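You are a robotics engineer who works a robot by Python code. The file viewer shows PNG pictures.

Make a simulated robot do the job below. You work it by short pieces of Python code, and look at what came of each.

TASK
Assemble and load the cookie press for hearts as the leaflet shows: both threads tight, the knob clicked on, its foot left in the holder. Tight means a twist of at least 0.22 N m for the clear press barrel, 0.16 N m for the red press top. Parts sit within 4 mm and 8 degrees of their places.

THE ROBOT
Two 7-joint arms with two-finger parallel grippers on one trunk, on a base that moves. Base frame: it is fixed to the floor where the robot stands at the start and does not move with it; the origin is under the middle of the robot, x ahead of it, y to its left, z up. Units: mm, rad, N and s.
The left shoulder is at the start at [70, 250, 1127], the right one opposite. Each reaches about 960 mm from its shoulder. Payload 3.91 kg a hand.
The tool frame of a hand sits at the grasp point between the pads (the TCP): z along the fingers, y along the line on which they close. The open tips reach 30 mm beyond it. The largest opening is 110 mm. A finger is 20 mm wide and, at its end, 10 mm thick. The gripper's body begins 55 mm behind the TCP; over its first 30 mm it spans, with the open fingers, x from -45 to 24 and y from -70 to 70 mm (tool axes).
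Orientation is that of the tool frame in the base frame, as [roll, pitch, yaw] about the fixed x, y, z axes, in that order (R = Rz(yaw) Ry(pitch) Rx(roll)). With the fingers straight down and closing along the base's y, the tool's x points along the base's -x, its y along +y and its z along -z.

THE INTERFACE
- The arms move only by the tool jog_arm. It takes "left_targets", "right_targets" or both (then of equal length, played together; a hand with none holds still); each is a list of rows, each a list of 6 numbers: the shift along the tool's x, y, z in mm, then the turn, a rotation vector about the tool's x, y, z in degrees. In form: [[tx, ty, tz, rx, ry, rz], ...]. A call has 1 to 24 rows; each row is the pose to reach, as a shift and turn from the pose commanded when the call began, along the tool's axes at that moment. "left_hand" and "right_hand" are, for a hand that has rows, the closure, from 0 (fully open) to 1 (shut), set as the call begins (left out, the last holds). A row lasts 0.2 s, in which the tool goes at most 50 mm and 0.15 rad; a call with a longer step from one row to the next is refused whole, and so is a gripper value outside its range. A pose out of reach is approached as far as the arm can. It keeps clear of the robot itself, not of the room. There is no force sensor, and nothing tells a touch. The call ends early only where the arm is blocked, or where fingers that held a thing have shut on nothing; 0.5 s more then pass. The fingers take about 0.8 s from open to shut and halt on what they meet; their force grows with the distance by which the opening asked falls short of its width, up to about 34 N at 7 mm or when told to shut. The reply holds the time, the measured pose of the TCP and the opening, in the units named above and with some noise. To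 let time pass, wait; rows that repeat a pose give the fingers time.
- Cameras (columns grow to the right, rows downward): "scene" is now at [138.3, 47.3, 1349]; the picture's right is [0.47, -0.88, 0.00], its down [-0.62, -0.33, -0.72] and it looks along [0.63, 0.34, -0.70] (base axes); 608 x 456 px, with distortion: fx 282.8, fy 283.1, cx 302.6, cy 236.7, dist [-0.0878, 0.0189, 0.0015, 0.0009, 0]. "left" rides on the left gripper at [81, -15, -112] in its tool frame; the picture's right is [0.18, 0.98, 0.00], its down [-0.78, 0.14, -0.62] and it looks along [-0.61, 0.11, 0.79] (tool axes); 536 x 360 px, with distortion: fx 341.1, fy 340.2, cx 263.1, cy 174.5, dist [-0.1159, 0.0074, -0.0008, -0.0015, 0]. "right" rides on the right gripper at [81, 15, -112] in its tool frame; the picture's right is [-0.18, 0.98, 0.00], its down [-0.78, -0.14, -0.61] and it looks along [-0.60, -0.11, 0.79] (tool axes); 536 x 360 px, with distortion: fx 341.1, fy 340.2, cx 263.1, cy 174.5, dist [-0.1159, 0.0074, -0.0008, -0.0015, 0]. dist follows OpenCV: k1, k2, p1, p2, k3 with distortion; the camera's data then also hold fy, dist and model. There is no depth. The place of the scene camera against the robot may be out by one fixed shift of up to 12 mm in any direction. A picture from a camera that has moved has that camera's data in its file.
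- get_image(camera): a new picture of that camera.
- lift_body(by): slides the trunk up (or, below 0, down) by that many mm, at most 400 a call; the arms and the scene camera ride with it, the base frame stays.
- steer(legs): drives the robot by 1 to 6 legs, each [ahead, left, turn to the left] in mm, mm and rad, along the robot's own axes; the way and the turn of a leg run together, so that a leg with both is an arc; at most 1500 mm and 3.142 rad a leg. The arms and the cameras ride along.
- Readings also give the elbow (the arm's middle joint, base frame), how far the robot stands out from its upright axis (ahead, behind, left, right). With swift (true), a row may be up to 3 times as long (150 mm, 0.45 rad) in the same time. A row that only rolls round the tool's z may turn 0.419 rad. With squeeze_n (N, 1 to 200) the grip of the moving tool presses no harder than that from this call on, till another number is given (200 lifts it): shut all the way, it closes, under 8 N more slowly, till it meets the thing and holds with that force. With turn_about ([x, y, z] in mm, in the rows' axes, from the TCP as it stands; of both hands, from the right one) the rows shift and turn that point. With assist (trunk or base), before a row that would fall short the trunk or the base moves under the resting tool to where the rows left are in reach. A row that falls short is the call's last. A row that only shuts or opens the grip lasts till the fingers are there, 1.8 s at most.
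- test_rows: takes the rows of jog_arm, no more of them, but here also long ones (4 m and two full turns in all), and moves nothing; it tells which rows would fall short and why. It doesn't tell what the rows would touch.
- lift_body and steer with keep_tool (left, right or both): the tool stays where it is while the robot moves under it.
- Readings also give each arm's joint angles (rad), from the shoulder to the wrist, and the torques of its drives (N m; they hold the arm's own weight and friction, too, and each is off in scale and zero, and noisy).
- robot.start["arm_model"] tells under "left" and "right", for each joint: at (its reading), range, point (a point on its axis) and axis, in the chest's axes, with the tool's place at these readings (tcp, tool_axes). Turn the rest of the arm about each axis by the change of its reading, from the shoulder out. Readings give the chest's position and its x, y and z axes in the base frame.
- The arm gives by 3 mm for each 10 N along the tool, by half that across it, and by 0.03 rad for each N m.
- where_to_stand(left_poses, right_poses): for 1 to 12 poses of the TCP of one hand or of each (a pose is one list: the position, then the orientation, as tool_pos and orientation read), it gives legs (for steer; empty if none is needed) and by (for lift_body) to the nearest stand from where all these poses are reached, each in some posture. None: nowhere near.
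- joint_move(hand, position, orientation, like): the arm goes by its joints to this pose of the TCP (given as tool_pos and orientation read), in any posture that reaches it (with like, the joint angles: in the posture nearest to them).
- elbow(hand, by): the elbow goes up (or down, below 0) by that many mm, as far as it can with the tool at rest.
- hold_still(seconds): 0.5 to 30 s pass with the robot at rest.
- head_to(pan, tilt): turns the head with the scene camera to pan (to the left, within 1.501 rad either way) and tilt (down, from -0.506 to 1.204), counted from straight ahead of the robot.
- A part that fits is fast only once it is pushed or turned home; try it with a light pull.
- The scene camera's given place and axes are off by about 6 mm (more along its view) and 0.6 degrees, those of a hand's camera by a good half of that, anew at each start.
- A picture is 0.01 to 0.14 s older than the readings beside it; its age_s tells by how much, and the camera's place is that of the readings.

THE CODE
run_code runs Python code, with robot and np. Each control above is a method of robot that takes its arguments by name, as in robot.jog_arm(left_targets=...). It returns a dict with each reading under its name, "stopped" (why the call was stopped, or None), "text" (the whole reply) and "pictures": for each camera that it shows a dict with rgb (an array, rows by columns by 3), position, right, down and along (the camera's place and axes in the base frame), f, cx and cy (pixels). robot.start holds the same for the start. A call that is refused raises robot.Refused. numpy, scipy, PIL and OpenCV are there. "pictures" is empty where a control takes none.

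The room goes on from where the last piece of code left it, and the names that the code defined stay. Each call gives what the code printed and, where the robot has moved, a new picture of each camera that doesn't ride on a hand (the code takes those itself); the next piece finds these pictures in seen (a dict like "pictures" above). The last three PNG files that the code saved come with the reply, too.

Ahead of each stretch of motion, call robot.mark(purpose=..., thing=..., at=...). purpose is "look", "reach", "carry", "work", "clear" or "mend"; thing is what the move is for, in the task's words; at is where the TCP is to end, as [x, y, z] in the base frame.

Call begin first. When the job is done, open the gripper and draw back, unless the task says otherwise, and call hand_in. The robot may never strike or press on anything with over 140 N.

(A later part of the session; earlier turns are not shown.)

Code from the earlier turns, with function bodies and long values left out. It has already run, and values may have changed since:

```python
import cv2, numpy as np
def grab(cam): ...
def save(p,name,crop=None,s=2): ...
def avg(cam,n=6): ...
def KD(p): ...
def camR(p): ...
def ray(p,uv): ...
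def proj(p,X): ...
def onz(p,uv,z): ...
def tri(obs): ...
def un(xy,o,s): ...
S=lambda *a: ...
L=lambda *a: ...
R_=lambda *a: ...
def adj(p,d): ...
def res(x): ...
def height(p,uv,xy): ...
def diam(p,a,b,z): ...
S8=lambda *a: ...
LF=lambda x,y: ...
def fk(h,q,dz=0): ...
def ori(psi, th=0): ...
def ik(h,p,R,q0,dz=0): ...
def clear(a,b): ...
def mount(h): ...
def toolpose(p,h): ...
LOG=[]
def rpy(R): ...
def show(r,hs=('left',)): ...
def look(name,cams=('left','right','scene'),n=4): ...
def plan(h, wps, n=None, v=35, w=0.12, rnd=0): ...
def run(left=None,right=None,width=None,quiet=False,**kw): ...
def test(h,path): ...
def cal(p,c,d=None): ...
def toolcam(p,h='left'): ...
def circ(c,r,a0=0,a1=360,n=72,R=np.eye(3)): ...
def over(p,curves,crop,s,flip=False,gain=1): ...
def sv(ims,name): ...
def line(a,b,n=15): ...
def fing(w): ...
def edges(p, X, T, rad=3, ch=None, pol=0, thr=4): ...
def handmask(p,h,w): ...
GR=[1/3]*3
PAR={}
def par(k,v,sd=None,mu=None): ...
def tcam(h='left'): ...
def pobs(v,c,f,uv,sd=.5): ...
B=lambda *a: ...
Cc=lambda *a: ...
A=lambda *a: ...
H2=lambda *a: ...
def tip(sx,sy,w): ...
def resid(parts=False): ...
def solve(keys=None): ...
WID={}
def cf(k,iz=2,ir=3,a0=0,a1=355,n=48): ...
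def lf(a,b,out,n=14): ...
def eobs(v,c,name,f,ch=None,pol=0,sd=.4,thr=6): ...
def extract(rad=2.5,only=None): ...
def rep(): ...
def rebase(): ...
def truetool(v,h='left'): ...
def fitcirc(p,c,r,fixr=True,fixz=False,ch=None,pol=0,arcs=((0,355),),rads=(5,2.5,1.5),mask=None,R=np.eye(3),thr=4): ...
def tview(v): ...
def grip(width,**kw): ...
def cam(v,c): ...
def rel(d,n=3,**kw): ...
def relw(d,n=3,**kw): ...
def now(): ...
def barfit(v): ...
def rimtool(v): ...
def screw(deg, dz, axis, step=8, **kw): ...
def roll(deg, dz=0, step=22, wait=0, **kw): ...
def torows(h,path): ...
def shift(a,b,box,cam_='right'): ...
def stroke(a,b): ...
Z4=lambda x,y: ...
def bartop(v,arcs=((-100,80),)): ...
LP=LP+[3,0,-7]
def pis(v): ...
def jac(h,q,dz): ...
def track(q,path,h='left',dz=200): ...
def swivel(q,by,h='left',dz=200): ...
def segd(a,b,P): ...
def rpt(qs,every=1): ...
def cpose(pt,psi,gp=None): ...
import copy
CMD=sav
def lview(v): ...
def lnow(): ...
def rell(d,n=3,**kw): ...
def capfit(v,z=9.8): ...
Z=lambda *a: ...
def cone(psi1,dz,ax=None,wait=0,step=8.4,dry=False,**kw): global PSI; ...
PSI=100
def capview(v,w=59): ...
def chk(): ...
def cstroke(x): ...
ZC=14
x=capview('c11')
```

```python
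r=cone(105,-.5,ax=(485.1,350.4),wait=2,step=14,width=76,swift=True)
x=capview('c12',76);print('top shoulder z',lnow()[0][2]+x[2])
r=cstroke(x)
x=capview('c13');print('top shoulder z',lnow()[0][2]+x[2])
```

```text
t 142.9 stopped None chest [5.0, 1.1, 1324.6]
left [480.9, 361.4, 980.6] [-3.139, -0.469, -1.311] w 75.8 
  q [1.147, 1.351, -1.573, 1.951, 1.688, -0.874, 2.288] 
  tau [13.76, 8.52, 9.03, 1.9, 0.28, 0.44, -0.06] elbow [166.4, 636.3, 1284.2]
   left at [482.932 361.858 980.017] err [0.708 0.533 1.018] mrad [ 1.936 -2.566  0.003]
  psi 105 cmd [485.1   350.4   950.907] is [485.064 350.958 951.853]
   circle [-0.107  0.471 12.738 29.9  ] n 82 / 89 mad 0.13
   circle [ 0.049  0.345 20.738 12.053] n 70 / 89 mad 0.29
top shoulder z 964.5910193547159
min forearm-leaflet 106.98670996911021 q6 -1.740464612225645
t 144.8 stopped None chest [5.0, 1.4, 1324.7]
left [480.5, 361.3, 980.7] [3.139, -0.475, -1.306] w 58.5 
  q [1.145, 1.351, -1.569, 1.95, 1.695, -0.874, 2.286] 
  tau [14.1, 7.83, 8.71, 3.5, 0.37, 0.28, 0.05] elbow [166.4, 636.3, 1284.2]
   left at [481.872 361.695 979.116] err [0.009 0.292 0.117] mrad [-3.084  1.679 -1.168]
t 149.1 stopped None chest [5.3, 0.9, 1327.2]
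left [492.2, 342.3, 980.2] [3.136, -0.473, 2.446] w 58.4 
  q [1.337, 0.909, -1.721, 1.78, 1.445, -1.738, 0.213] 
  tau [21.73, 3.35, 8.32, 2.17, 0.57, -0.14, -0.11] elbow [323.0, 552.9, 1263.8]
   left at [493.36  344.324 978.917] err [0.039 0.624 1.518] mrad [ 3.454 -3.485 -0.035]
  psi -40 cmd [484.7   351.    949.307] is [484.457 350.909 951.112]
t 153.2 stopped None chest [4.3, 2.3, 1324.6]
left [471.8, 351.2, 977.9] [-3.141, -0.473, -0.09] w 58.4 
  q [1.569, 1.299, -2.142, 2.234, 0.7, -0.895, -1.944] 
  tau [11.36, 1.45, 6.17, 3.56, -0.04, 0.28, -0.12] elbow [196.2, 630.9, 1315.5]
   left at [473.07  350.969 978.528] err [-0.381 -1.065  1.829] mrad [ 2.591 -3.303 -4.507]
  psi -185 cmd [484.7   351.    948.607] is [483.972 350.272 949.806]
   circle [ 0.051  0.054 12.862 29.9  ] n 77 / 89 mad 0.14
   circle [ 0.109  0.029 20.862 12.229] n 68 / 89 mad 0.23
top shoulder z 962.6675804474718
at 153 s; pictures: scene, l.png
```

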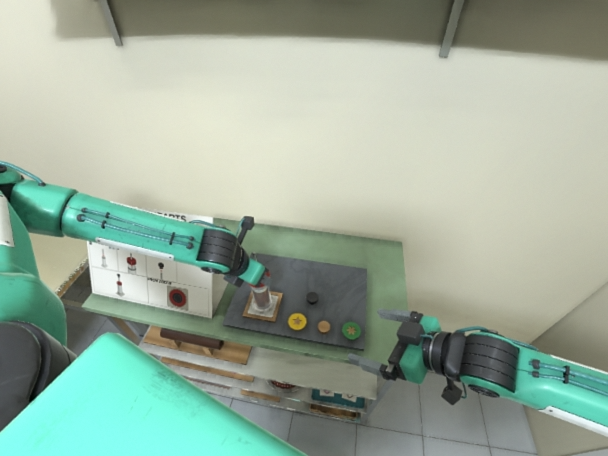

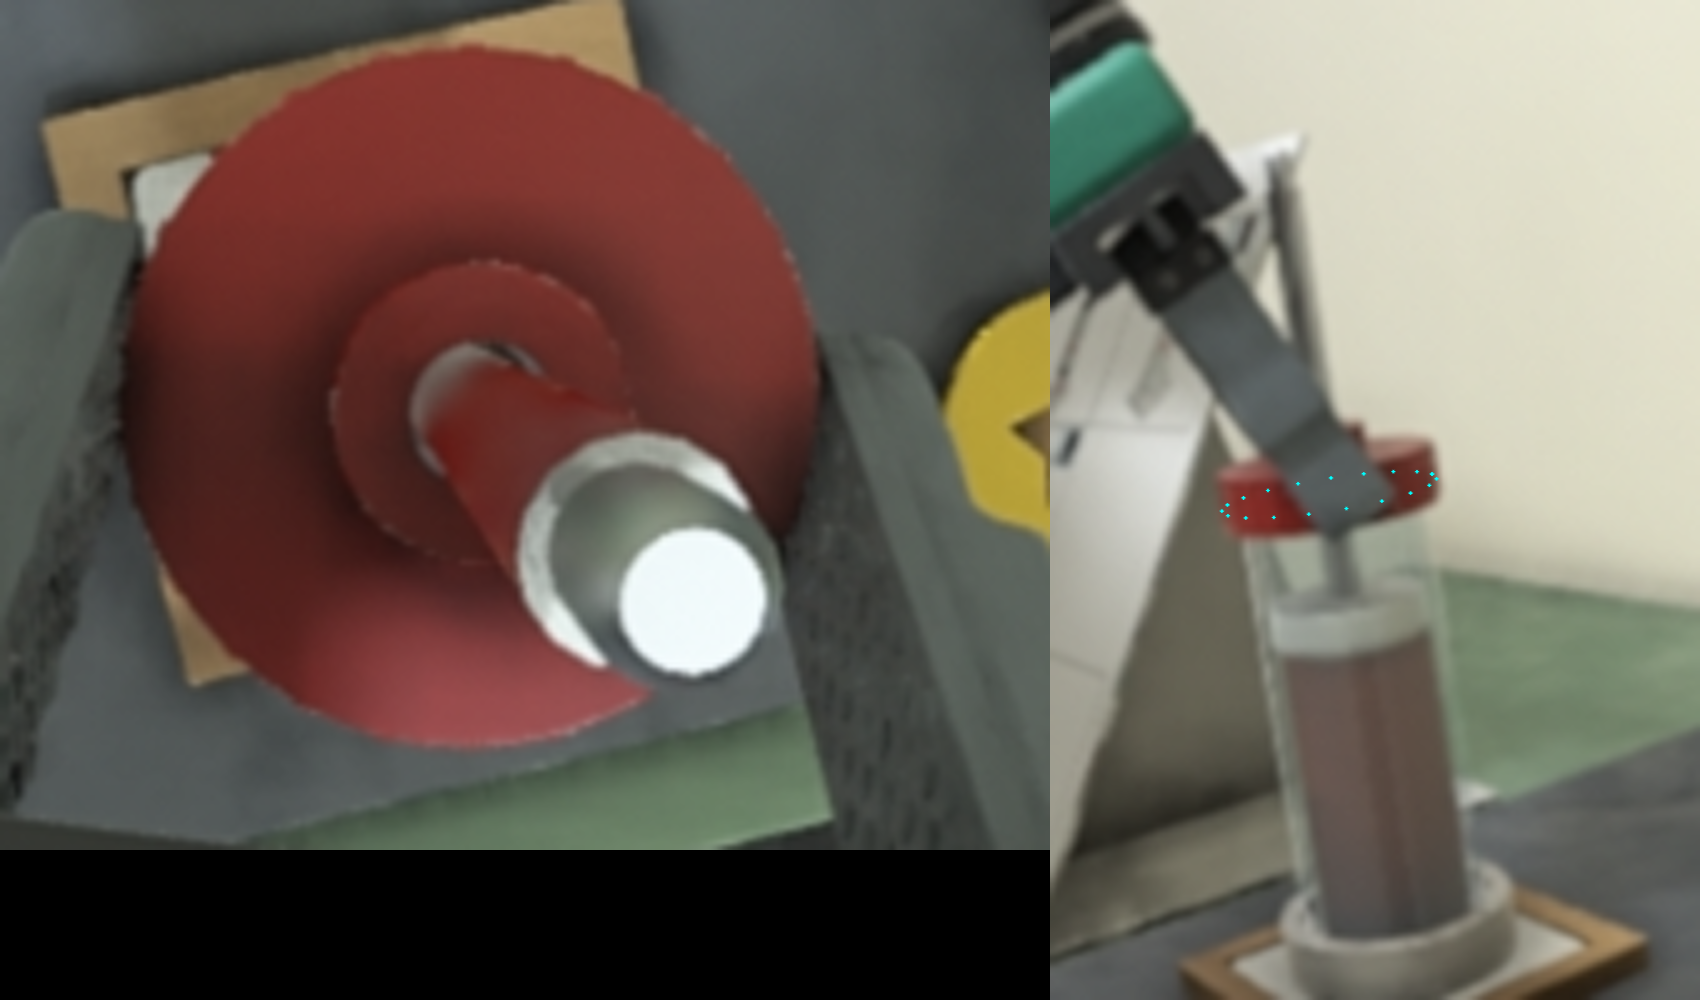

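```python
r=cone(105,-.3,ax=(484.9,350.6),wait=2,step=14,width=76,swift=True)
x=capview('c14',76);print('top shoulder z',lnow()[0][2]+x[2])
chk()
r=rell([(x[0]+.35)*.7,x[1]*.7,0],n=1,width=0,squeeze_n=9)
for a,dz in[(10,1.2),(-85,.5),(-185,.4)]:
    r=cone(a,dz,ax=(484.7,351.0))
    if r['left_joint torques'][6]<-.22: break
x=capview('c15');print('top shoulder z',lnow()[0][2]+x[2])
```

```text
t 158.8 stopped None chest [4.3, 1.6, 1326.3]
left [483.0, 359.7, 978.1] [3.135, -0.474, -1.304] w 75.9 
  q [1.098, 1.346, -1.522, 1.944, 1.688, -0.883, 2.288] 
  tau [13.91, 10.5, 9.21, 2.26, 0.27, 0.37, -0.07] elbow [165.0, 635.9, 1279.9]
   left at [482.83  360.855 977.179] err [ 0.806 -0.67   0.18 ] mrad [-3.54   5.169  2.753]
  psi 105 cmd [484.9   350.6   948.907] is [485.876 349.461 949.222]
   circle [ 0.634  0.832 13.37  29.9  ] n 81 / 89 mad 0.24
   circle [ 0.642  0.718 21.37  12.022] n 74 / 89 mad 0.3
top shoulder z 962.5904105910091
min forearm-leaflet 106.98674059022524 q6 -1.7604762464022337
t 161.3 stopped None chest [2.9, 1.0, 1327.9]
left [481.0, 362.5, 978.3] [3.136, -0.476, -1.302] w 58.9 
  q [1.152, 1.351, -1.587, 1.944, 1.702, -0.864, 2.279] 
  tau [13.5, 9.07, 8.76, 1.89, 0.22, 0.31, -0.11] elbow [167.2, 637.3, 1287.3]
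   left at [482.692 363.29  977.494] err [1.408 1.251 0.495] mrad [-5.245  2.331  4.354]
t 164.3 stopped None chest [3.3, 0.5, 1328.2]
left [494.9, 353.4, 977.9] [-3.14, -0.476, -2.971] w 58.9 
  q [1.239, 1.004, -1.581, 1.656, 1.716, -1.618, 0.815] 
  tau [20.62, 5.68, 7.84, 1.48, 0.05, 0.03, -0.13] elbow [290.1, 577.4, 1253.6]
   left at [495.687 352.564 975.618] err [-0.146 -0.348 -0.181] mrad [-2.691  3.715 -2.611]
  psi 10 cmd [484.7   351.    947.707] is [484.251 351.223 948.364]
t 167.2 stopped None chest [5.1, 0.2, 1326.3]
left [485.7, 340.6, 975.7] [-3.14, -0.472, 1.658] w 58.9 
  q [1.372, 0.927, -1.827, 1.983, 1.117, -1.688, -0.347] 
  tau [21.01, 3.68, 8.29, 2.18, -0.21, -0.21, -0.15] elbow [319.3, 557.8, 1271.3]
   left at [485.037 339.693 975.482] err [-0.598 -0.049  0.183] mrad [ 0.599  2.437 -1.64 ]
  psi -85 cmd [484.7   351.    947.207] is [484.584 351.623 947.158]
t 170.5 stopped None chest [4.9, 0.6, 1325.9]
left [475.0, 352.5, 976.7] [-3.141, -0.473, -0.079] w 59.0 
  q [1.557, 1.292, -2.138, 2.225, 0.689, -0.894, -1.927] 
  tau [13.14, 2.01, 6.87, 3.5, -0.25, 0.33, -0.3] elbow [195.8, 628.1, 1314.1]
   left at [474.425 351.855 975.192] err [ 0.975 -0.179  0.293] mrad [ 0.343 -1.694  9.221]
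  psi -185 cmd [484.7   351.    946.807] is [486.219 351.457 947.522]
   circle [ 0.547  0.1   14.806 29.9  ] n 74 / 89 mad 0.23
   circle [ 0.54  -0.013 22.806 12.222] n 71 / 89 mad 0.25
top shoulder z 962.3276226554199
at 171 s; pictures: scene, l.png
```

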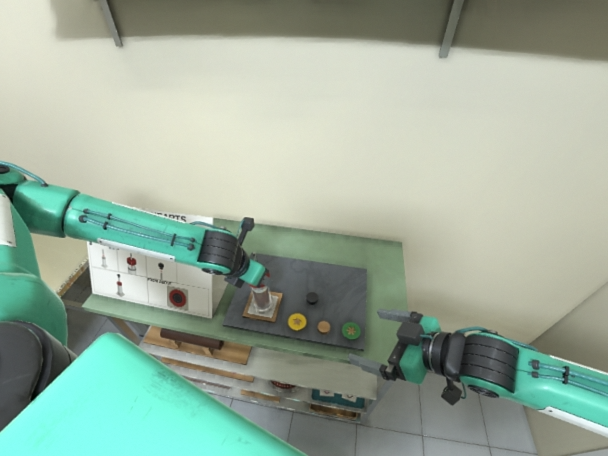

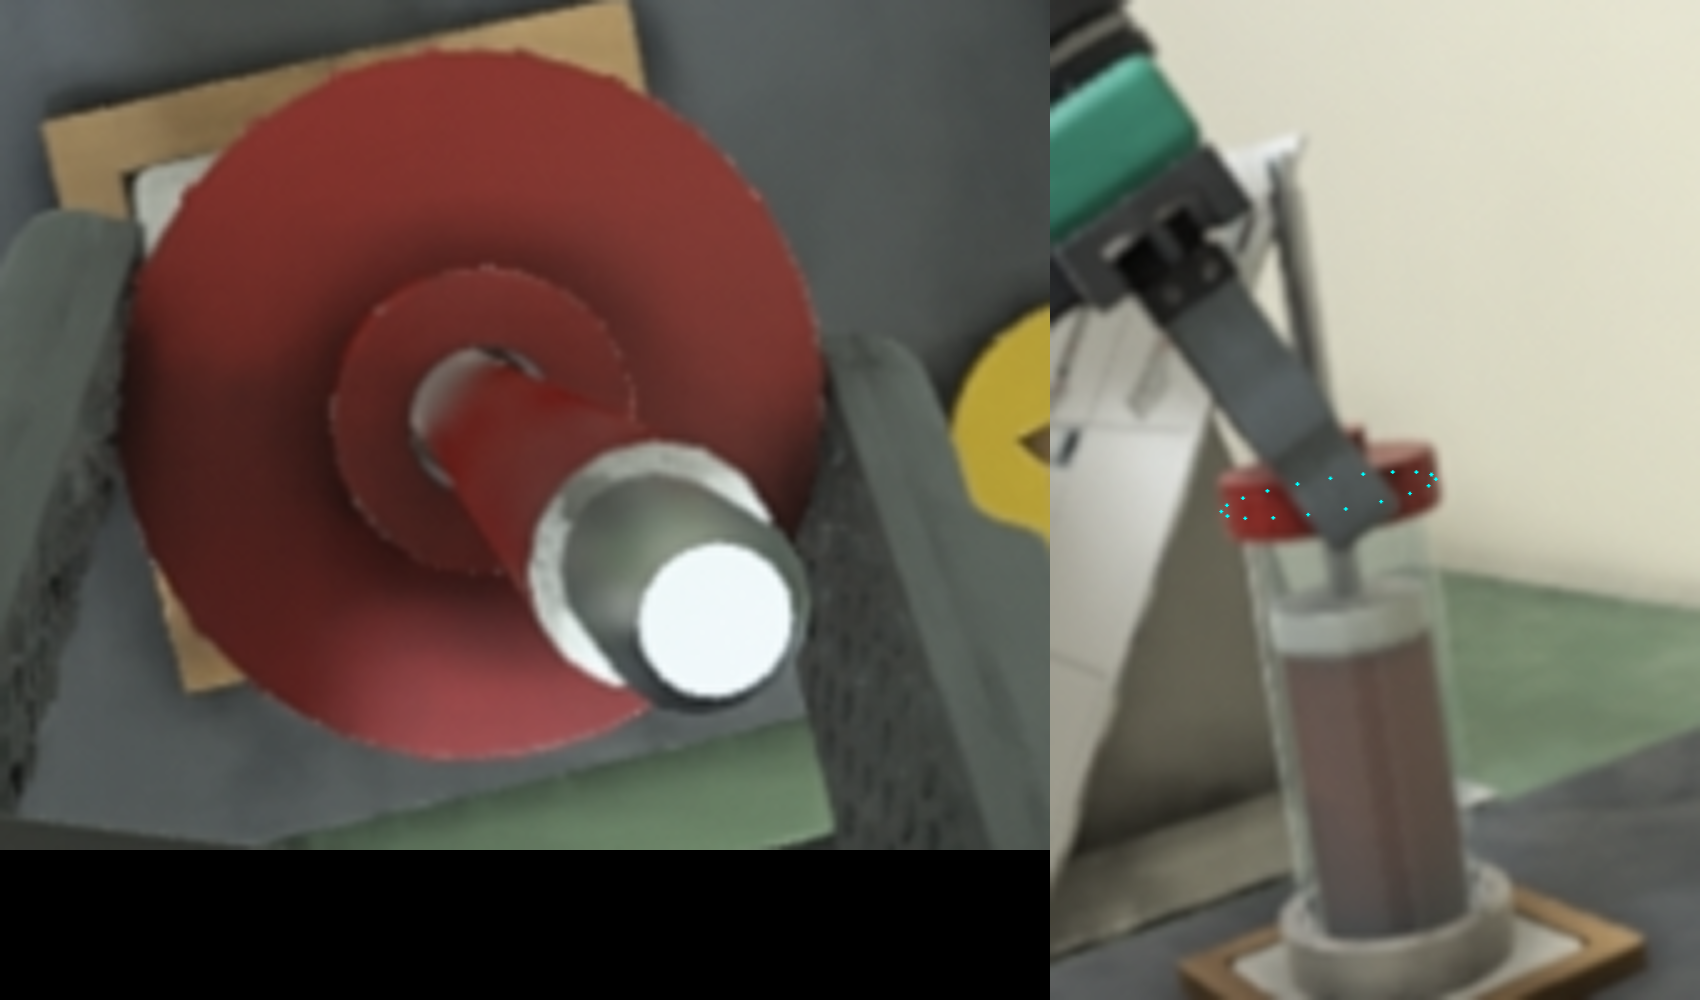

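```python
r=cone(-197,0,wait=2,step=6,width=0,squeeze_n=13)
x=capview('c16')
par('knob',[563,230,838,17.5],30)
Z3=lambda *a:un(a,(0,0),3)
X,e=tri([(cam('v2','left'),Z3(1211,433)),(cam('b1','left'),Z3(880,433)),(cam('d0','left'),un((193,882),(170,0),5))]);print(X,e)
PAR['knob'][:3]=X
cv=[circ(X,17.5,n=24),circ(np.r_[X[:2],815],10.5,n=16)]
sv([over(cam('v2','left'),cv,(365,100,440,180),7,gain=2),over(cam('b1','left'),cv,(263,110,323,170),9,gain=1.6),over(cam('start','scene'),cv,(300,237,330,267),16,gain=1.6)],'k.png')
```

```text
t 172.7 stopped None chest [3.7, 0.6, 1326.3]
left [473.6, 354.1, 976.0] [3.14, -0.468, -0.291] w 59.0 
  q [1.593, 1.33, -2.168, 2.196, 0.801, -0.77, -2.236] 
  tau [15.23, 0.17, 9.25, 2.57, -0.6, 0.76, -0.39] elbow [182.4, 634.2, 1320.4]
   left at [474.259 354.831 975.206] err [0.347 0.48  0.307] mrad [-2.308  2.146  5.28 ]
  psi -197 cmd [484.7   351.    946.807] is [484.875 351.307 947.145]
   circle [-0.846  0.075 14.944 29.9  ] n 78 / 89 mad 0.22
   circle [-0.916  0.004 22.944 12.184] n 67 / 89 mad 0.2
[563.395 229.612 839.625] [array([-0.568,  0.037]), array([-0.053,  0.272]), array([ 0.168, -0.015])]
at 173 s; pictures: scene, l.png, k.png
```

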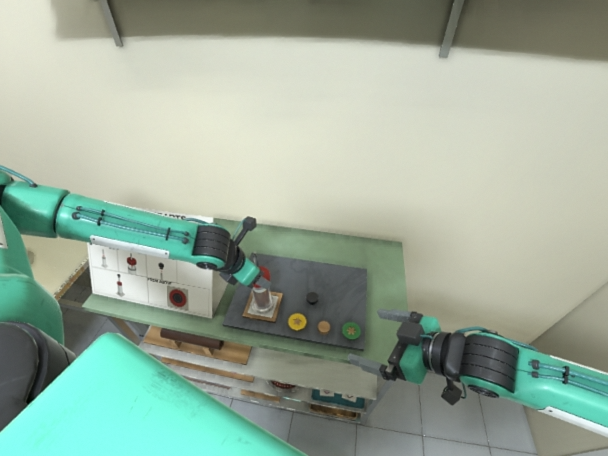

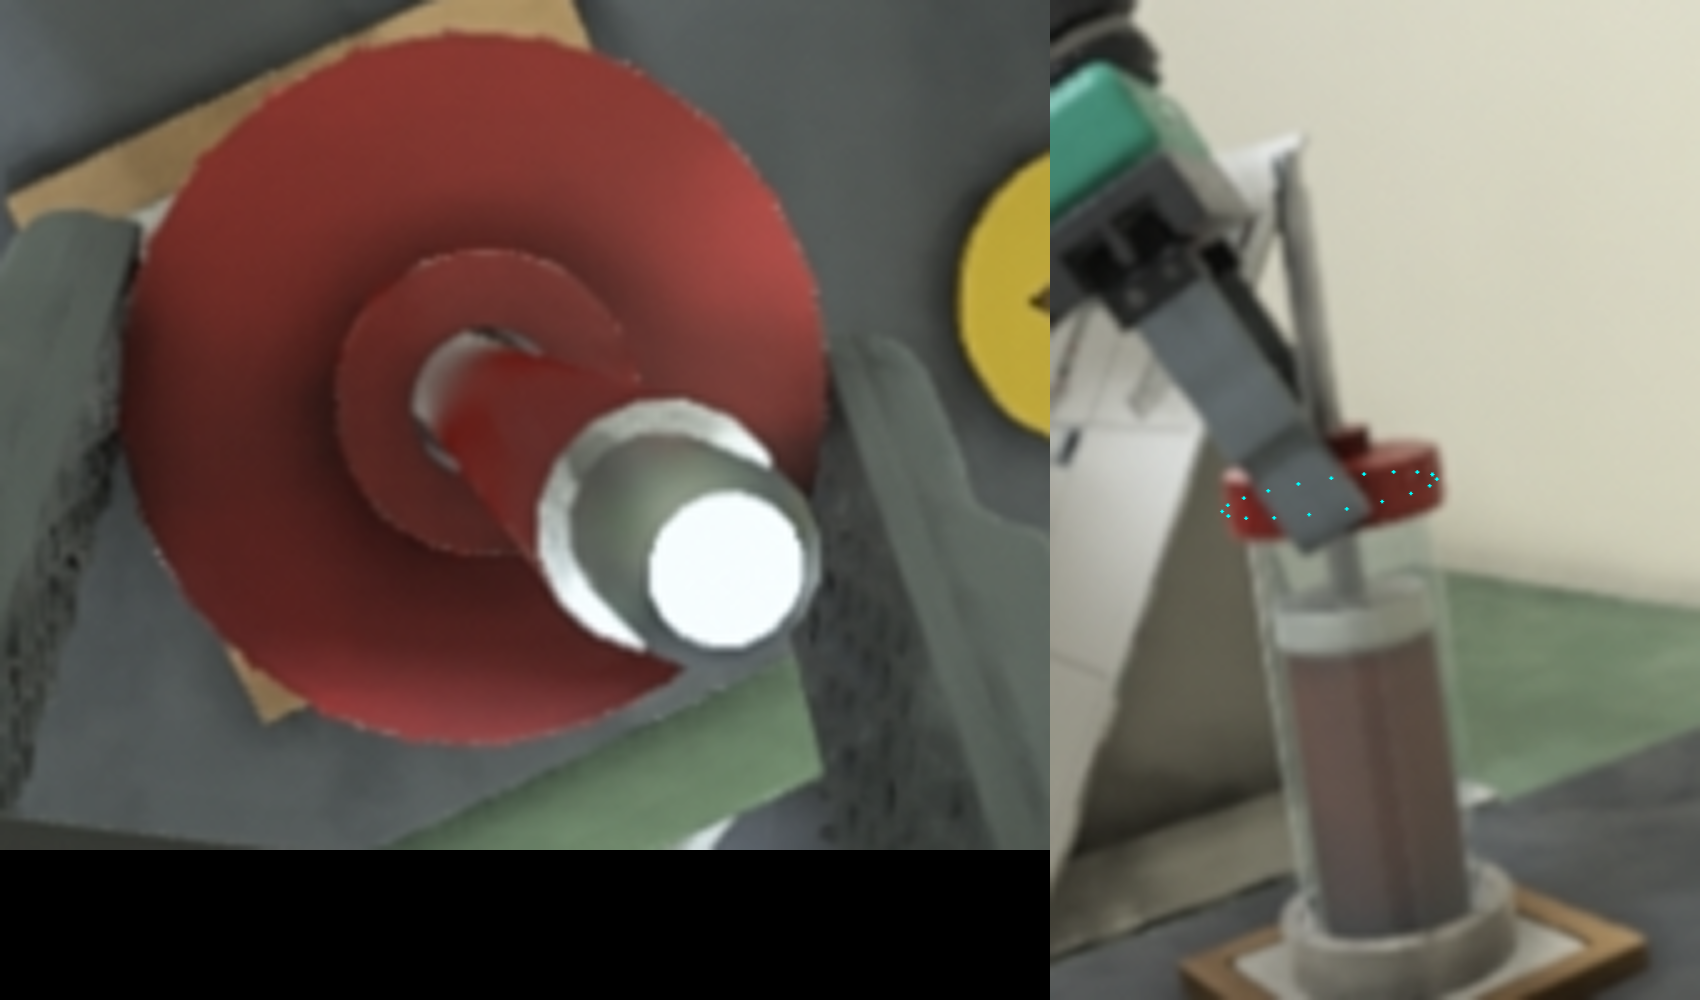

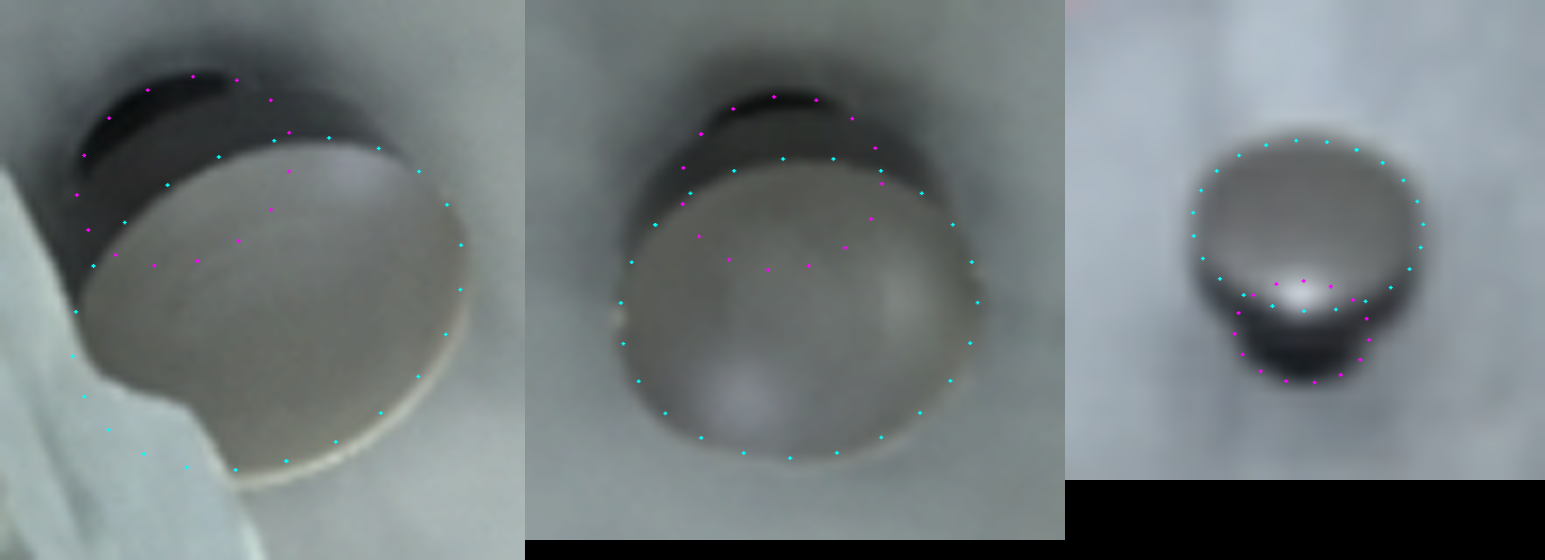

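```python
qc1=[1.403,0.489,-2.1,0.915,2.021,-1.44,0.325];t,R,pts=fk('left',qc1,200);d=pts[5]-pts[3];d/=np.linalg.norm(d);dn=np.cross(d,np.cross(d,[0,0,1]));dn/=np.linalg.norm(dn)
a=over(cam('c1','right'),[line(pts[3]+dn*k,pts[5]+dn*k,30) for k in(0,40,60)],(100,130,300,250),4,flip=True)
t,R,pts=fk('left',[0.93,0.686,-1.379,1.864,1.035,-1.492,0.627],200)
b=over(cam('v2','right'),[line(pts[3]-[0,0,k],pts[5]-[0,0,k],30) for k in(0,40,60)],(170,130,440,250),4,flip=True)
sv([a,b],'a.png')
sav=copy.deepcopy(CMD);q0=LOG[-1]['left_joint angles']
pl=plan('left',[cpose((483,351,1062),-195)],n=6);q1=track(q0,pl)[-1];rpt([q1]);CMD['left']=list(pl[-1])
for by in(0,50,80):
    print(by);q2=swivel(q1,by)
    pl=plan('left',[((555,245,1085),ori(-190)),((563.4,229.6,1000),None),((563.4,229.6,857),None)],n=14,rnd=25);rpt([q2]+track(q2,pl),7)
CMD=sav
```

```text
[ 472.  354. 1090.] 165 [ 1.82  1.43 -2.06  2.3   1.12 -1.   -2.4 ] el [ 143.  642. 1336.] fore: rod 233 leaf 274 hand: rod 44 leaf 162
0
[ 472.  354. 1090.] 165 [ 1.82  1.43 -2.06  2.3   1.12 -1.   -2.4 ] el [ 143.  642. 1336.] fore: rod 233 leaf 274 hand: rod 44 leaf 162
[ 559.  237. 1040.] 170 [ 1.72  0.79 -2.03  1.83  1.58 -1.21 -2.3 ] el [ 361.  520. 1361.] fore: rod 218 leaf 274 hand: rod 137 leaf 269
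[563. 230. 857.] 170 [ 1.42  0.64 -2.11  1.59  1.41 -0.95 -2.29] el [ 393.  475. 1266.] fore: rod 85 leaf 186 hand: rod 145 leaf 275
50
[ 472.  354. 1090.] 165 [ 2.34  1.33 -2.65  2.3   1.12 -0.86 -2.32] el [ 157.  635. 1388.] fore: rod 233 leaf 274 hand: rod 44 leaf 162
[ 559.  237. 1040.] 170 [ 1.99  0.63 -2.43  1.83  1.8  -0.93 -2.34] el [ 376.  474. 1447.] fore: rod 227 leaf 306 hand: rod 137 leaf 269
[563. 230. 857.] 170 [ 1.63  0.48 -2.48  1.59  1.63 -0.69 -2.27] el [ 428.  424. 1332.] fore: rod 111 leaf 222 hand: rod 145 leaf 275
80
[ 472.  354. 1090.] 165 [ 2.47  1.25 -2.81  2.3   1.12 -0.78 -2.27] el [ 166.  626. 1418.] fore: rod 233 leaf 274 hand: rod 44 leaf 162
[ 559.  237. 1040.] 170 [ 2.04  0.59 -2.5   1.83  1.85 -0.87 -2.36] el [ 380.  460. 1464.] fore: rod 227 leaf 311 hand: rod 137 leaf 269
[563. 230. 857.] 170 [ 1.67  0.44 -2.56  1.59  1.7  -0.63 -2.28] el [ 435.  409. 1345.] fore: rod 116 leaf 230 hand: rod 145 leaf 275
at 173 s; pictures: a.png
```

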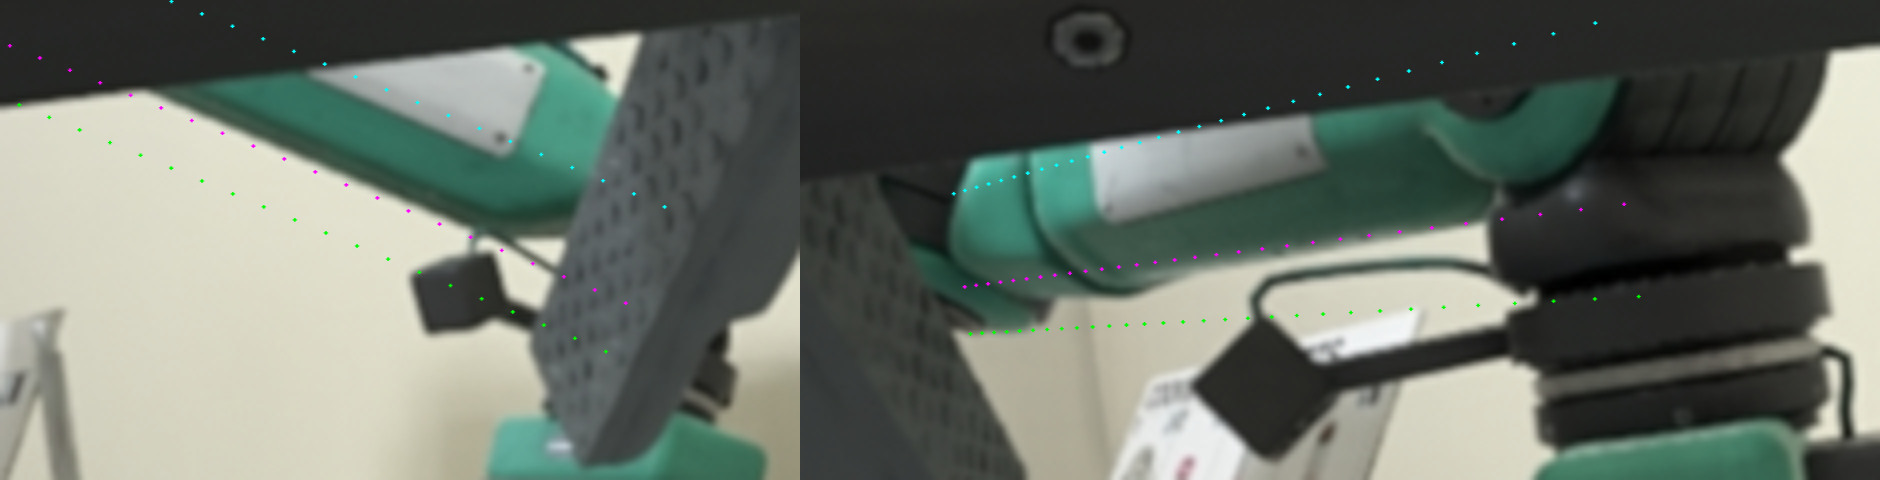

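```python
robot.mark(purpose='clear',thing='red press top',at=[470,354,1093])
p,R=CMD['left']
r=run([(p,R)]*2+plan('left',[cpose((481,352,1065),-195)],n=5),width=76)
V=look('k0');WID['k0']=76
robot.mark(purpose='reach',thing='knob',at=[563.4,229.6,857])
r=run(plan('left',[((550,250,1090),ori(-190)),((563.4,229.6,1020),None),((563.4,229.6,915),None)],rnd=25),width=52)
q=np.array(r['left_joint angles']);rpt([q]+track(q,plan('left',[((563.4,229.6,857),None)],n=4))[-1:])
V=look('k1');WID['k1']=52
sv([over(cam('k1','left'),cv,(190,0,340,160),5,gain=1.4),over(cam('k1','right'),[],(100,0,335,250),4,flip=True)],'l.png')
```

```text
t 174.8 stopped None chest [3.7, 0.4, 1326.3]
left [469.8, 355.1, 1095.4] [3.141, -0.475, -0.266] w 76.2 
  q [1.789, 1.45, -2.007, 2.328, 1.121, -1.019, -2.409] 
  tau [11.4, -1.37, 8.4, 1.28, -0.2, 0.35, -0.04] elbow [136.4, 646.4, 1330.2]
   left at [ 469.744  354.368 1093.793] err [-0.682 -0.465  0.701] mrad [-1.299 -2.138 -5.171]
t 178.1 stopped None chest [5.0, 1.1, 1326.2]
left [563.8, 228.4, 915.9] [3.14, 0.003, -0.173] w 52.1 
  q [1.515, 0.698, -2.086, 1.705, 1.436, -1.033, -2.258] 
  tau [24.55, 1.83, 8.42, 0.98, -0.06, 0.16, -0.1] elbow [381.1, 495.3, 1297.3]
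   left at [565.465 228.848 914.458] err [ 2.065 -0.752 -0.542] mrad [-1.72   1.902  0.586]
[559. 227. 917.] 170 [ 1.52  0.7  -2.09  1.7   1.44 -1.03 -2.26] el [ 385.  492. 1299.] fore: rod 125 leaf 211 hand: rod 145 leaf 276
[563. 230. 857.] 170 [ 1.41  0.65 -2.1   1.59  1.4  -0.95 -2.29] el [ 392.  476. 1265.] fore: rod 85 leaf 185 hand: rod 145 leaf 275
at 178 s; pictures: scene, l.png
```

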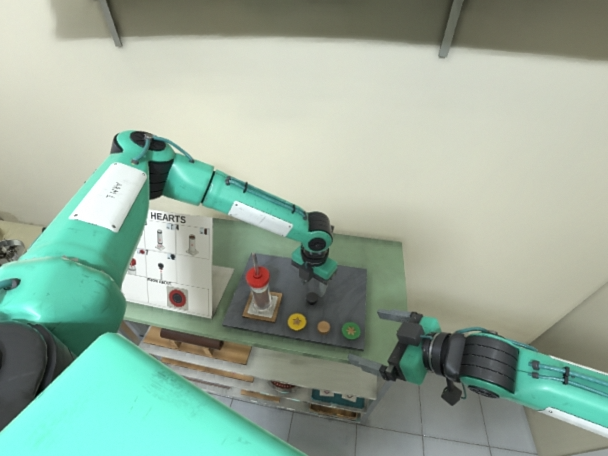

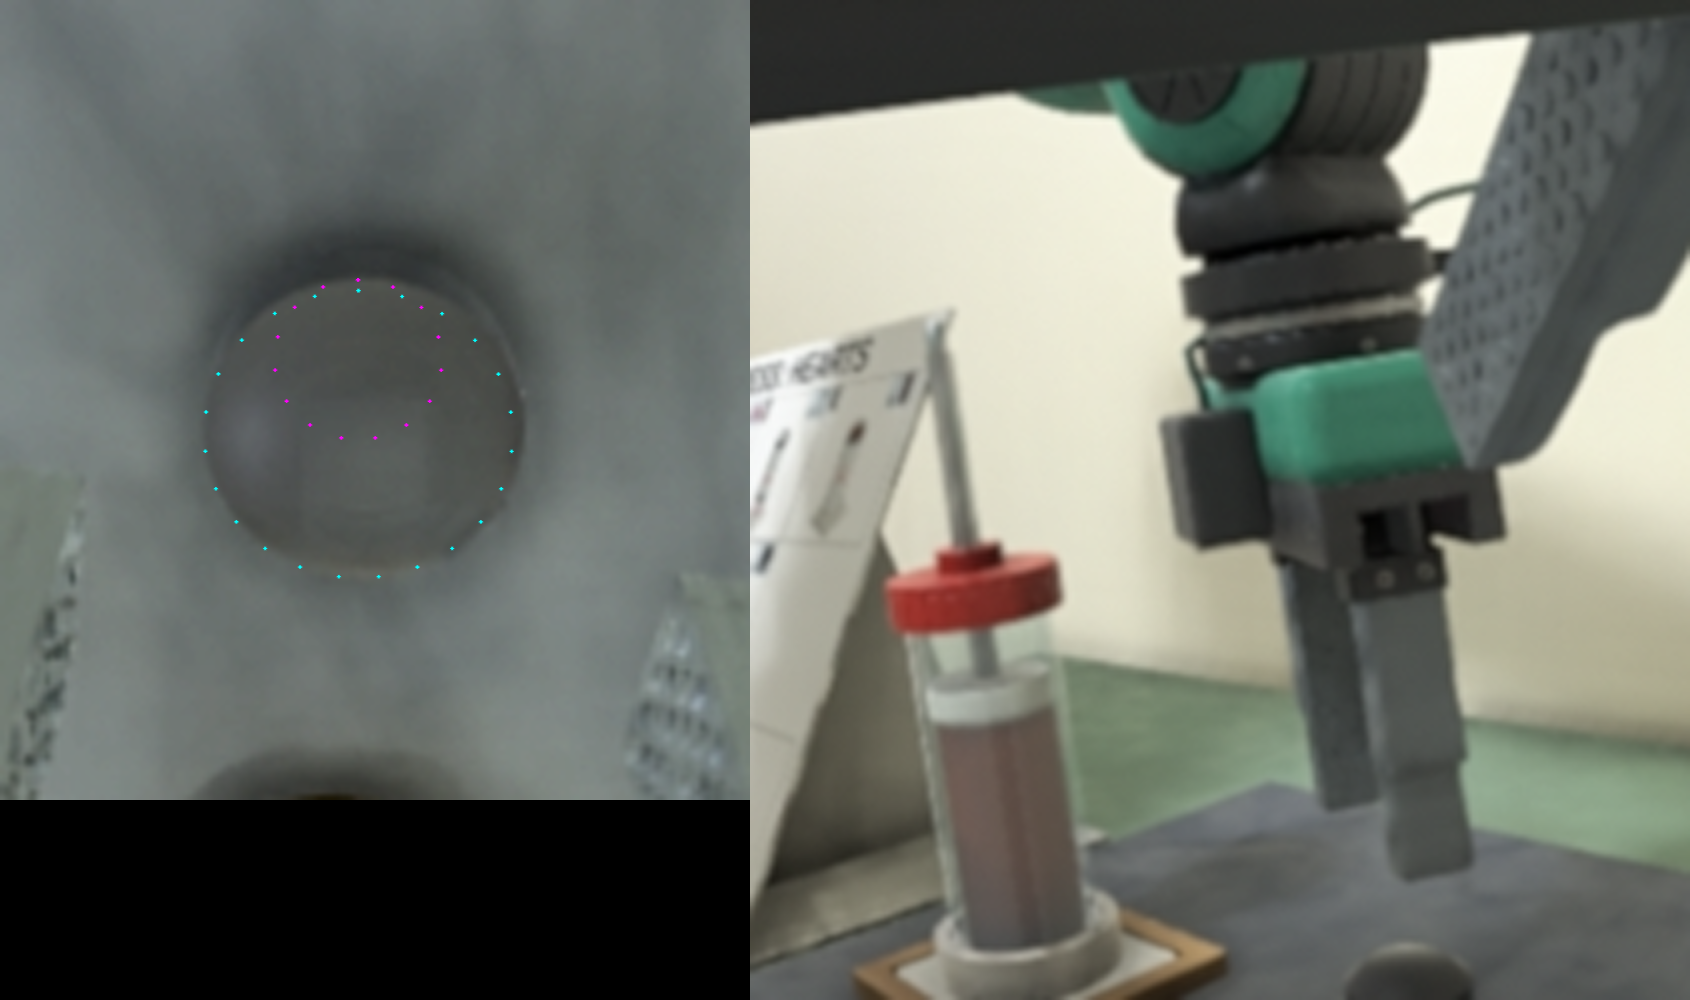

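```python
p,R=now();k=onz(tview('k1'),un((364,427),(190,0),5),p[2]-839.6);print(k,R.T@(PAR['knob'][:3]-p))
r=rel([k[0]*.7,k[1]*.7,p[2]-855],n=4)
r=grip(0,squeeze_n=200)
V=look('k2');WID['k2']=35;ZK=now()[0][2]-815.2;print('knob bottom at tool z',ZK)
if 31<r['left_width']<38:
    robot.mark(purpose='carry',thing='knob',at=[484.6,351.2,1039+ZK])
    p=CMD['left'][0]
    r=run(plan('left',[((p[0],p[1],990),None),((545,258,1048+ZK+18),None),((489,344,1048+ZK+18),None),((484.6,351,1048+ZK+7),None)],rnd=18,v=32))
    V=look('k3');WID['k3']=35
    p,R=now();cv=[circ([484.6,351.2,1048],3.7,n=9),circ(p+R@[0,0,ZK],10.5,n=16),circ([484.6,351.2,962.2],29.9,n=30)]
    sv([over(tview('k2'),[circ([0,0,ZK],10.5,n=16),circ([0,0,ZK-24.4],17.8,n=24)],(205,0,325,180),6,gain=1.5),over(cam('k3','left'),cv,(205,0,325,180),6,gain=1.3)],'l.png')
    sv(over(cam('k3','right'),[],(250,135,330,225),12,flip=True),'r.png')
```

```text
[-0.472 -0.145 75.229] [-1.434 -0.68  75.205]
t 179.3 stopped None chest [5.1, 1.0, 1326.2]
left [563.0, 229.0, 855.1] [3.14, 0.003, -0.173] w 52.1 
  q [1.405, 0.656, -2.091, 1.606, 1.384, -0.96, -2.271] 
  tau [25.42, 3.04, 7.99, 1.73, -0.09, 0.11, -0.03] elbow [393.9, 482.1, 1261.7]
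   left at [563.281 230.831 855.119] err [ 0.189  1.074 -0.052] mrad [0.202 2.656 0.978]
t 179.9 stopped None chest [5.0, 1.0, 1326.2]
left [563.5, 230.3, 855.6] [3.14, 0.005, -0.173] w 34.1 
  q [1.405, 0.654, -2.091, 1.604, 1.388, -0.962, -2.272] 
  tau [25.02, 1.83, 8.23, 0.92, -0.02, 0.04, -0.11] elbow [393.9, 482.1, 1261.7]
   left at [563.31  230.516 855.746] err [0.218 0.759 0.574] mrad [-0.003  4.186  0.88 ]
knob bottom at tool z 40.12280690122577
t 183.1 stopped None chest [4.5, 0.4, 1324.5]
left [483.2, 351.2, 1095.4] [3.14, 0.005, -0.173] w 34.1 
  q [1.869, 1.185, -2.033, 2.08, 1.578, -1.356, -2.445] 
  tau [18.16, -3.09, 9.22, 0.31, -0.09, 0.07, -0.07] elbow [232.1, 613.8, 1365.9]
   left at [ 485.922  352.607 1094.71 ] err [ 1.322  1.607 -0.412] mrad [-0.309  4.966 -0.637]
at 183 s; pictures: scene, l.png, r.png
```

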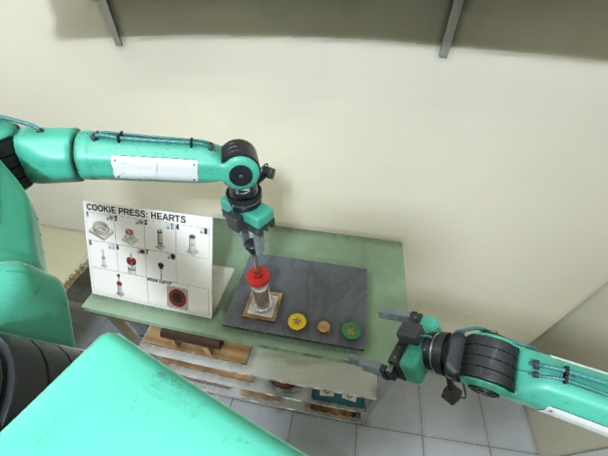

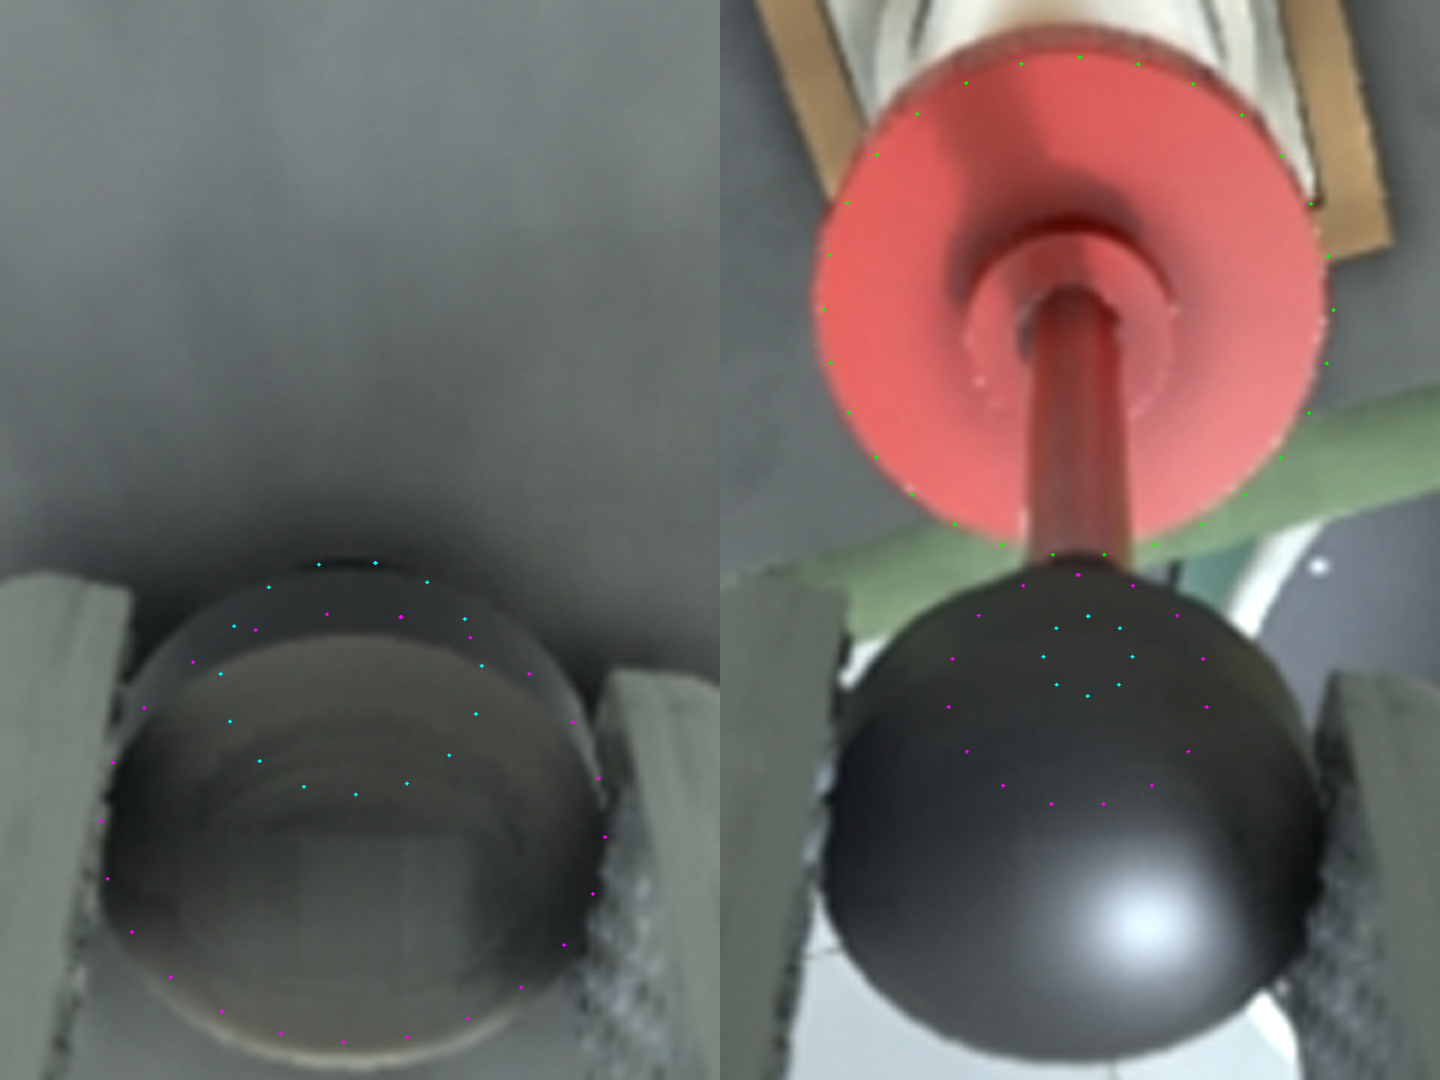

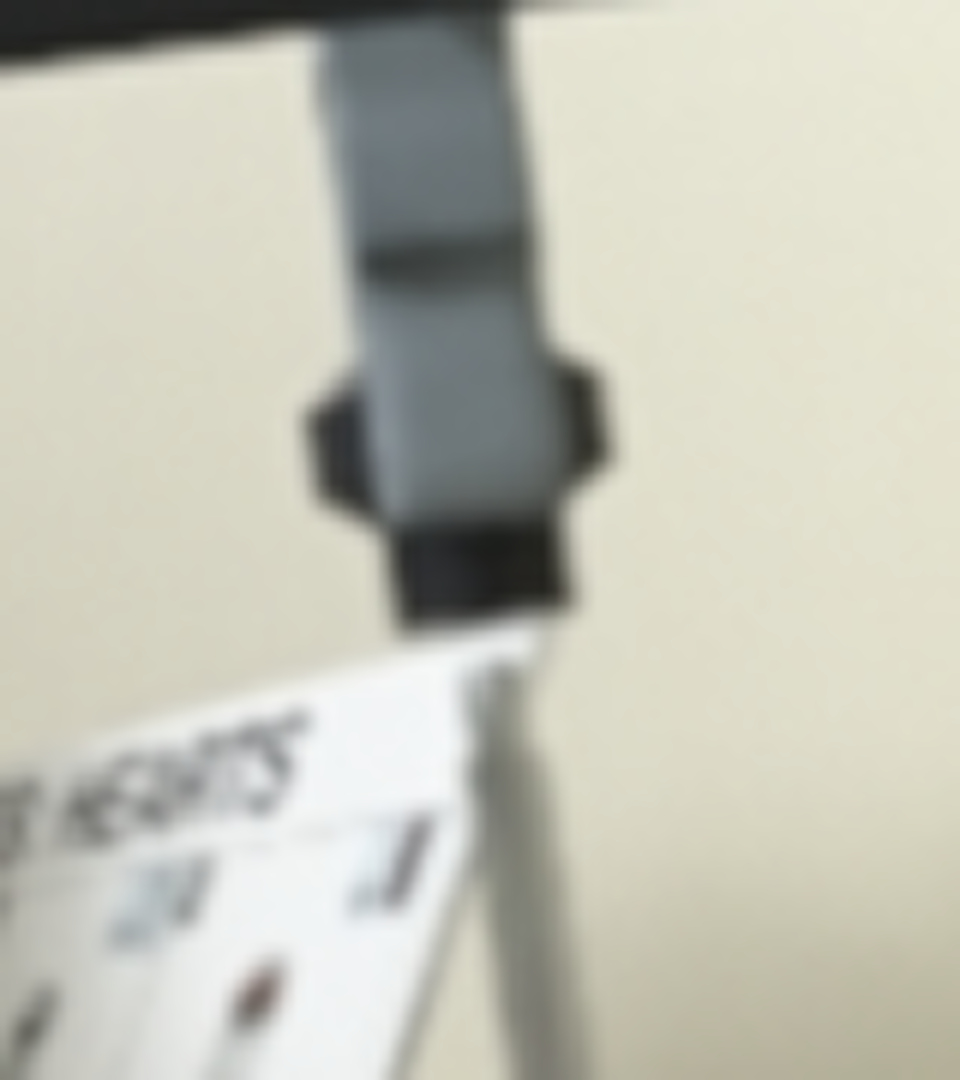

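```python
def lateral(p,c0,zs,r,ch=None,pol=0,rad=2.5):
    d=np.r_[np.array(c0[:2])-p['position'][:2],0];D=np.linalg.norm(d);d/=D;l=np.cross(d,[0,0,1.]);out=[]
    for z in zs:
        c=np.r_[c0[:2],z];X=np.array([c+l*r,c-l*r]);ok,e,n=edges(p,X,(np.array([0,0,1.]),np.array([l,-l])),rad,ch,pol,3)
        if ok.all():
            w=ray(p,e);s=(w@l)/(w@d)*D;out.append([z,s.mean(),(s[0]-s[1])/2])
    return np.array(out),l
def knobalign(v):
    p,R=now();zb=p[2]-ZK;cr=cam(v,'right')
    a,l=lateral(cr,[484.6,351.2],np.arange(978,min(zb-4,1036),5),4.85);b,_=lateral(cr,[484.6,351.2],zb+np.arange(2,8.1,1.5),10.3);b2,_=lateral(cr,[484.6,351.2],zb+np.arange(17,22.1,1.5),17.8)
    print(a.T,'\n',b.T,'\n',b2.T)
    ra=np.polyval(np.polyfit(a[:,0],a[:,1],1),1044);print('right cam: rod',ra,np.median(a[:,1]),'knob',b[:,1].mean(),'along',l,'in tool',R.T@l)
    t=tview(v);a,l2=lateral(t,[0,0],p[2]-np.arange(985,1031,4),4.85,rad=3);print(a.T)
    print('left cam: rod',np.polyval(np.polyfit(a[:,0],a[:,1],1),p[2]-1044),'along',l2)
    k=fitcirc(t,[0,0,ZK-24.4],17.8,fixz=True,arcs=((125,215),),ch=GR,pol=1);k=fitcirc(t,[0,0,ZK-15],17.8,fixz=True,arcs=((-70,-30),(10,50)),ch=GR,pol=1);print(k[:3]@l2)
knobalign('k3')
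```

```text
[[ 978.     983.     988.     993.     998.    1003.    1008.    1013.    1018.    1023.    1028.    1033.   ]
 [  -0.172   -0.688   -0.172   -0.258    0.      -0.086    0.086   -0.172   -0.173    0.172   -1.034    0.086]
 [   4.506    4.162    4.85     4.592    4.85     4.592    4.936    4.678    4.505    4.505    5.539    4.591]] 
 [[1056.582 1058.082 1059.582 1061.082 1062.582]
 [   0.346    0.346    0.259    0.173    0.173]
 [  10.301   10.128   10.041   10.127   10.127]] 
 [[1071.582 1073.082 1074.582 1076.082]
 [   0.342    0.258    0.258    0.258]
 [  16.413   17.02    17.02    17.02 ]]
right cam: rod -0.14125420223860008 -0.17206903775711724 knob 0.25939552404057353 along [ 0.978 -0.209  0.   ] in tool [ 0.999  0.035 -0.005]
[[109.705 105.705 101.705  97.705  93.705  89.705  85.705  81.705  77.705  73.705  69.705  65.705]
 [  0.934   0.8     0.906   0.854   0.802   0.827   0.777   0.764   0.787   0.914   0.933   0.849]
 [  4.729   4.771   4.969   5.006   5.042   4.926   4.888   4.887   4.922   4.78    4.747   4.749]]
left cam: rod 0.8398063364597397 along [ 0.185  0.983 -0.   ]
   circle [-2.267  0.281 15.723 17.8  ] n 23 / 23 mad 0.14
   circle [-1.091  0.081 25.123 17.8  ] n 22 / 22 mad 0.12
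-0.12181406019881287
at 183 s; pictures: none, as the robot has not moved
```

```python
r=rel([-.3,.7,3.5],n=2)
V=look('k4');WID['k4']=35;knobalign('k4')
sv(over(cam('k4','right'),[],(250,135,330,225),10,flip=True),'r.png')
```

```text
t 183.9 stopped None chest [4.3, 0.6, 1324.5]
left [482.4, 351.5, 1092.1] [3.138, 0.005, -0.173] w 34.1 
  q [1.862, 1.187, -2.035, 2.084, 1.571, -1.351, -2.442] 
  tau [17.02, -2.56, 8.86, 0.02, -0.12, 0.13, -0.06] elbow [233.6, 614.4, 1363.5]
   left at [ 483.879  351.487 1091.369] err [-0.304  1.124 -0.254] mrad [-1.124  4.464 -0.289]
[[ 978.     983.     988.     993.     998.    1003.    1008.    1013.    1018.    1023.    1028.    1033.   ]
 [   0.946   -0.431   -0.259    0.689    0.861    0.948   -0.605    0.431    0.69     0.776   -0.172    0.777]
 [   4.593    3.387    3.559    4.506    4.506    4.765    3.212    4.419    4.506    4.419    5.541    4.592]] 
 [[1053.262 1054.762 1056.262 1057.762 1059.262]
 [  -0.866   -0.693   -0.693   -0.693   -0.694]
 [  10.471   10.299   10.125   10.125   10.125]] 
 [[1068.262 1069.762 1071.262 1072.762]
 [  -1.048   -1.044   -0.871   -0.871]
 [  15.888   16.929   17.103   17.102]]
right cam: rod 0.5191747116829206 0.6892194728652707 knob -0.7277147546374196 along [ 0.978 -0.208  0.   ] in tool [ 0.999  0.035 -0.004]
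[[106.385 102.385  98.385  94.385  90.385  86.385  82.385  78.385  74.385  70.385  66.385  62.385]
 [  0.963   0.988   0.934   0.804   0.867   0.853   0.876   1.005   1.023   0.936   0.715   0.569]
 [  4.931   5.048   5.084   5.042   4.964   4.962   5.07    4.923   4.886   4.885   4.953   4.884]]
left cam: rod 0.7083020354361523 along [ 0.185  0.983 -0.   ]
   circle [-2.264  0.281 15.723 17.8  ] n 23 / 23 mad 0.13
   circle [-1.085  0.082 25.123 17.8  ] n 22 / 22 mad 0.11
-0.12007078101886802
at 184 s; pictures: scene, r.png
```

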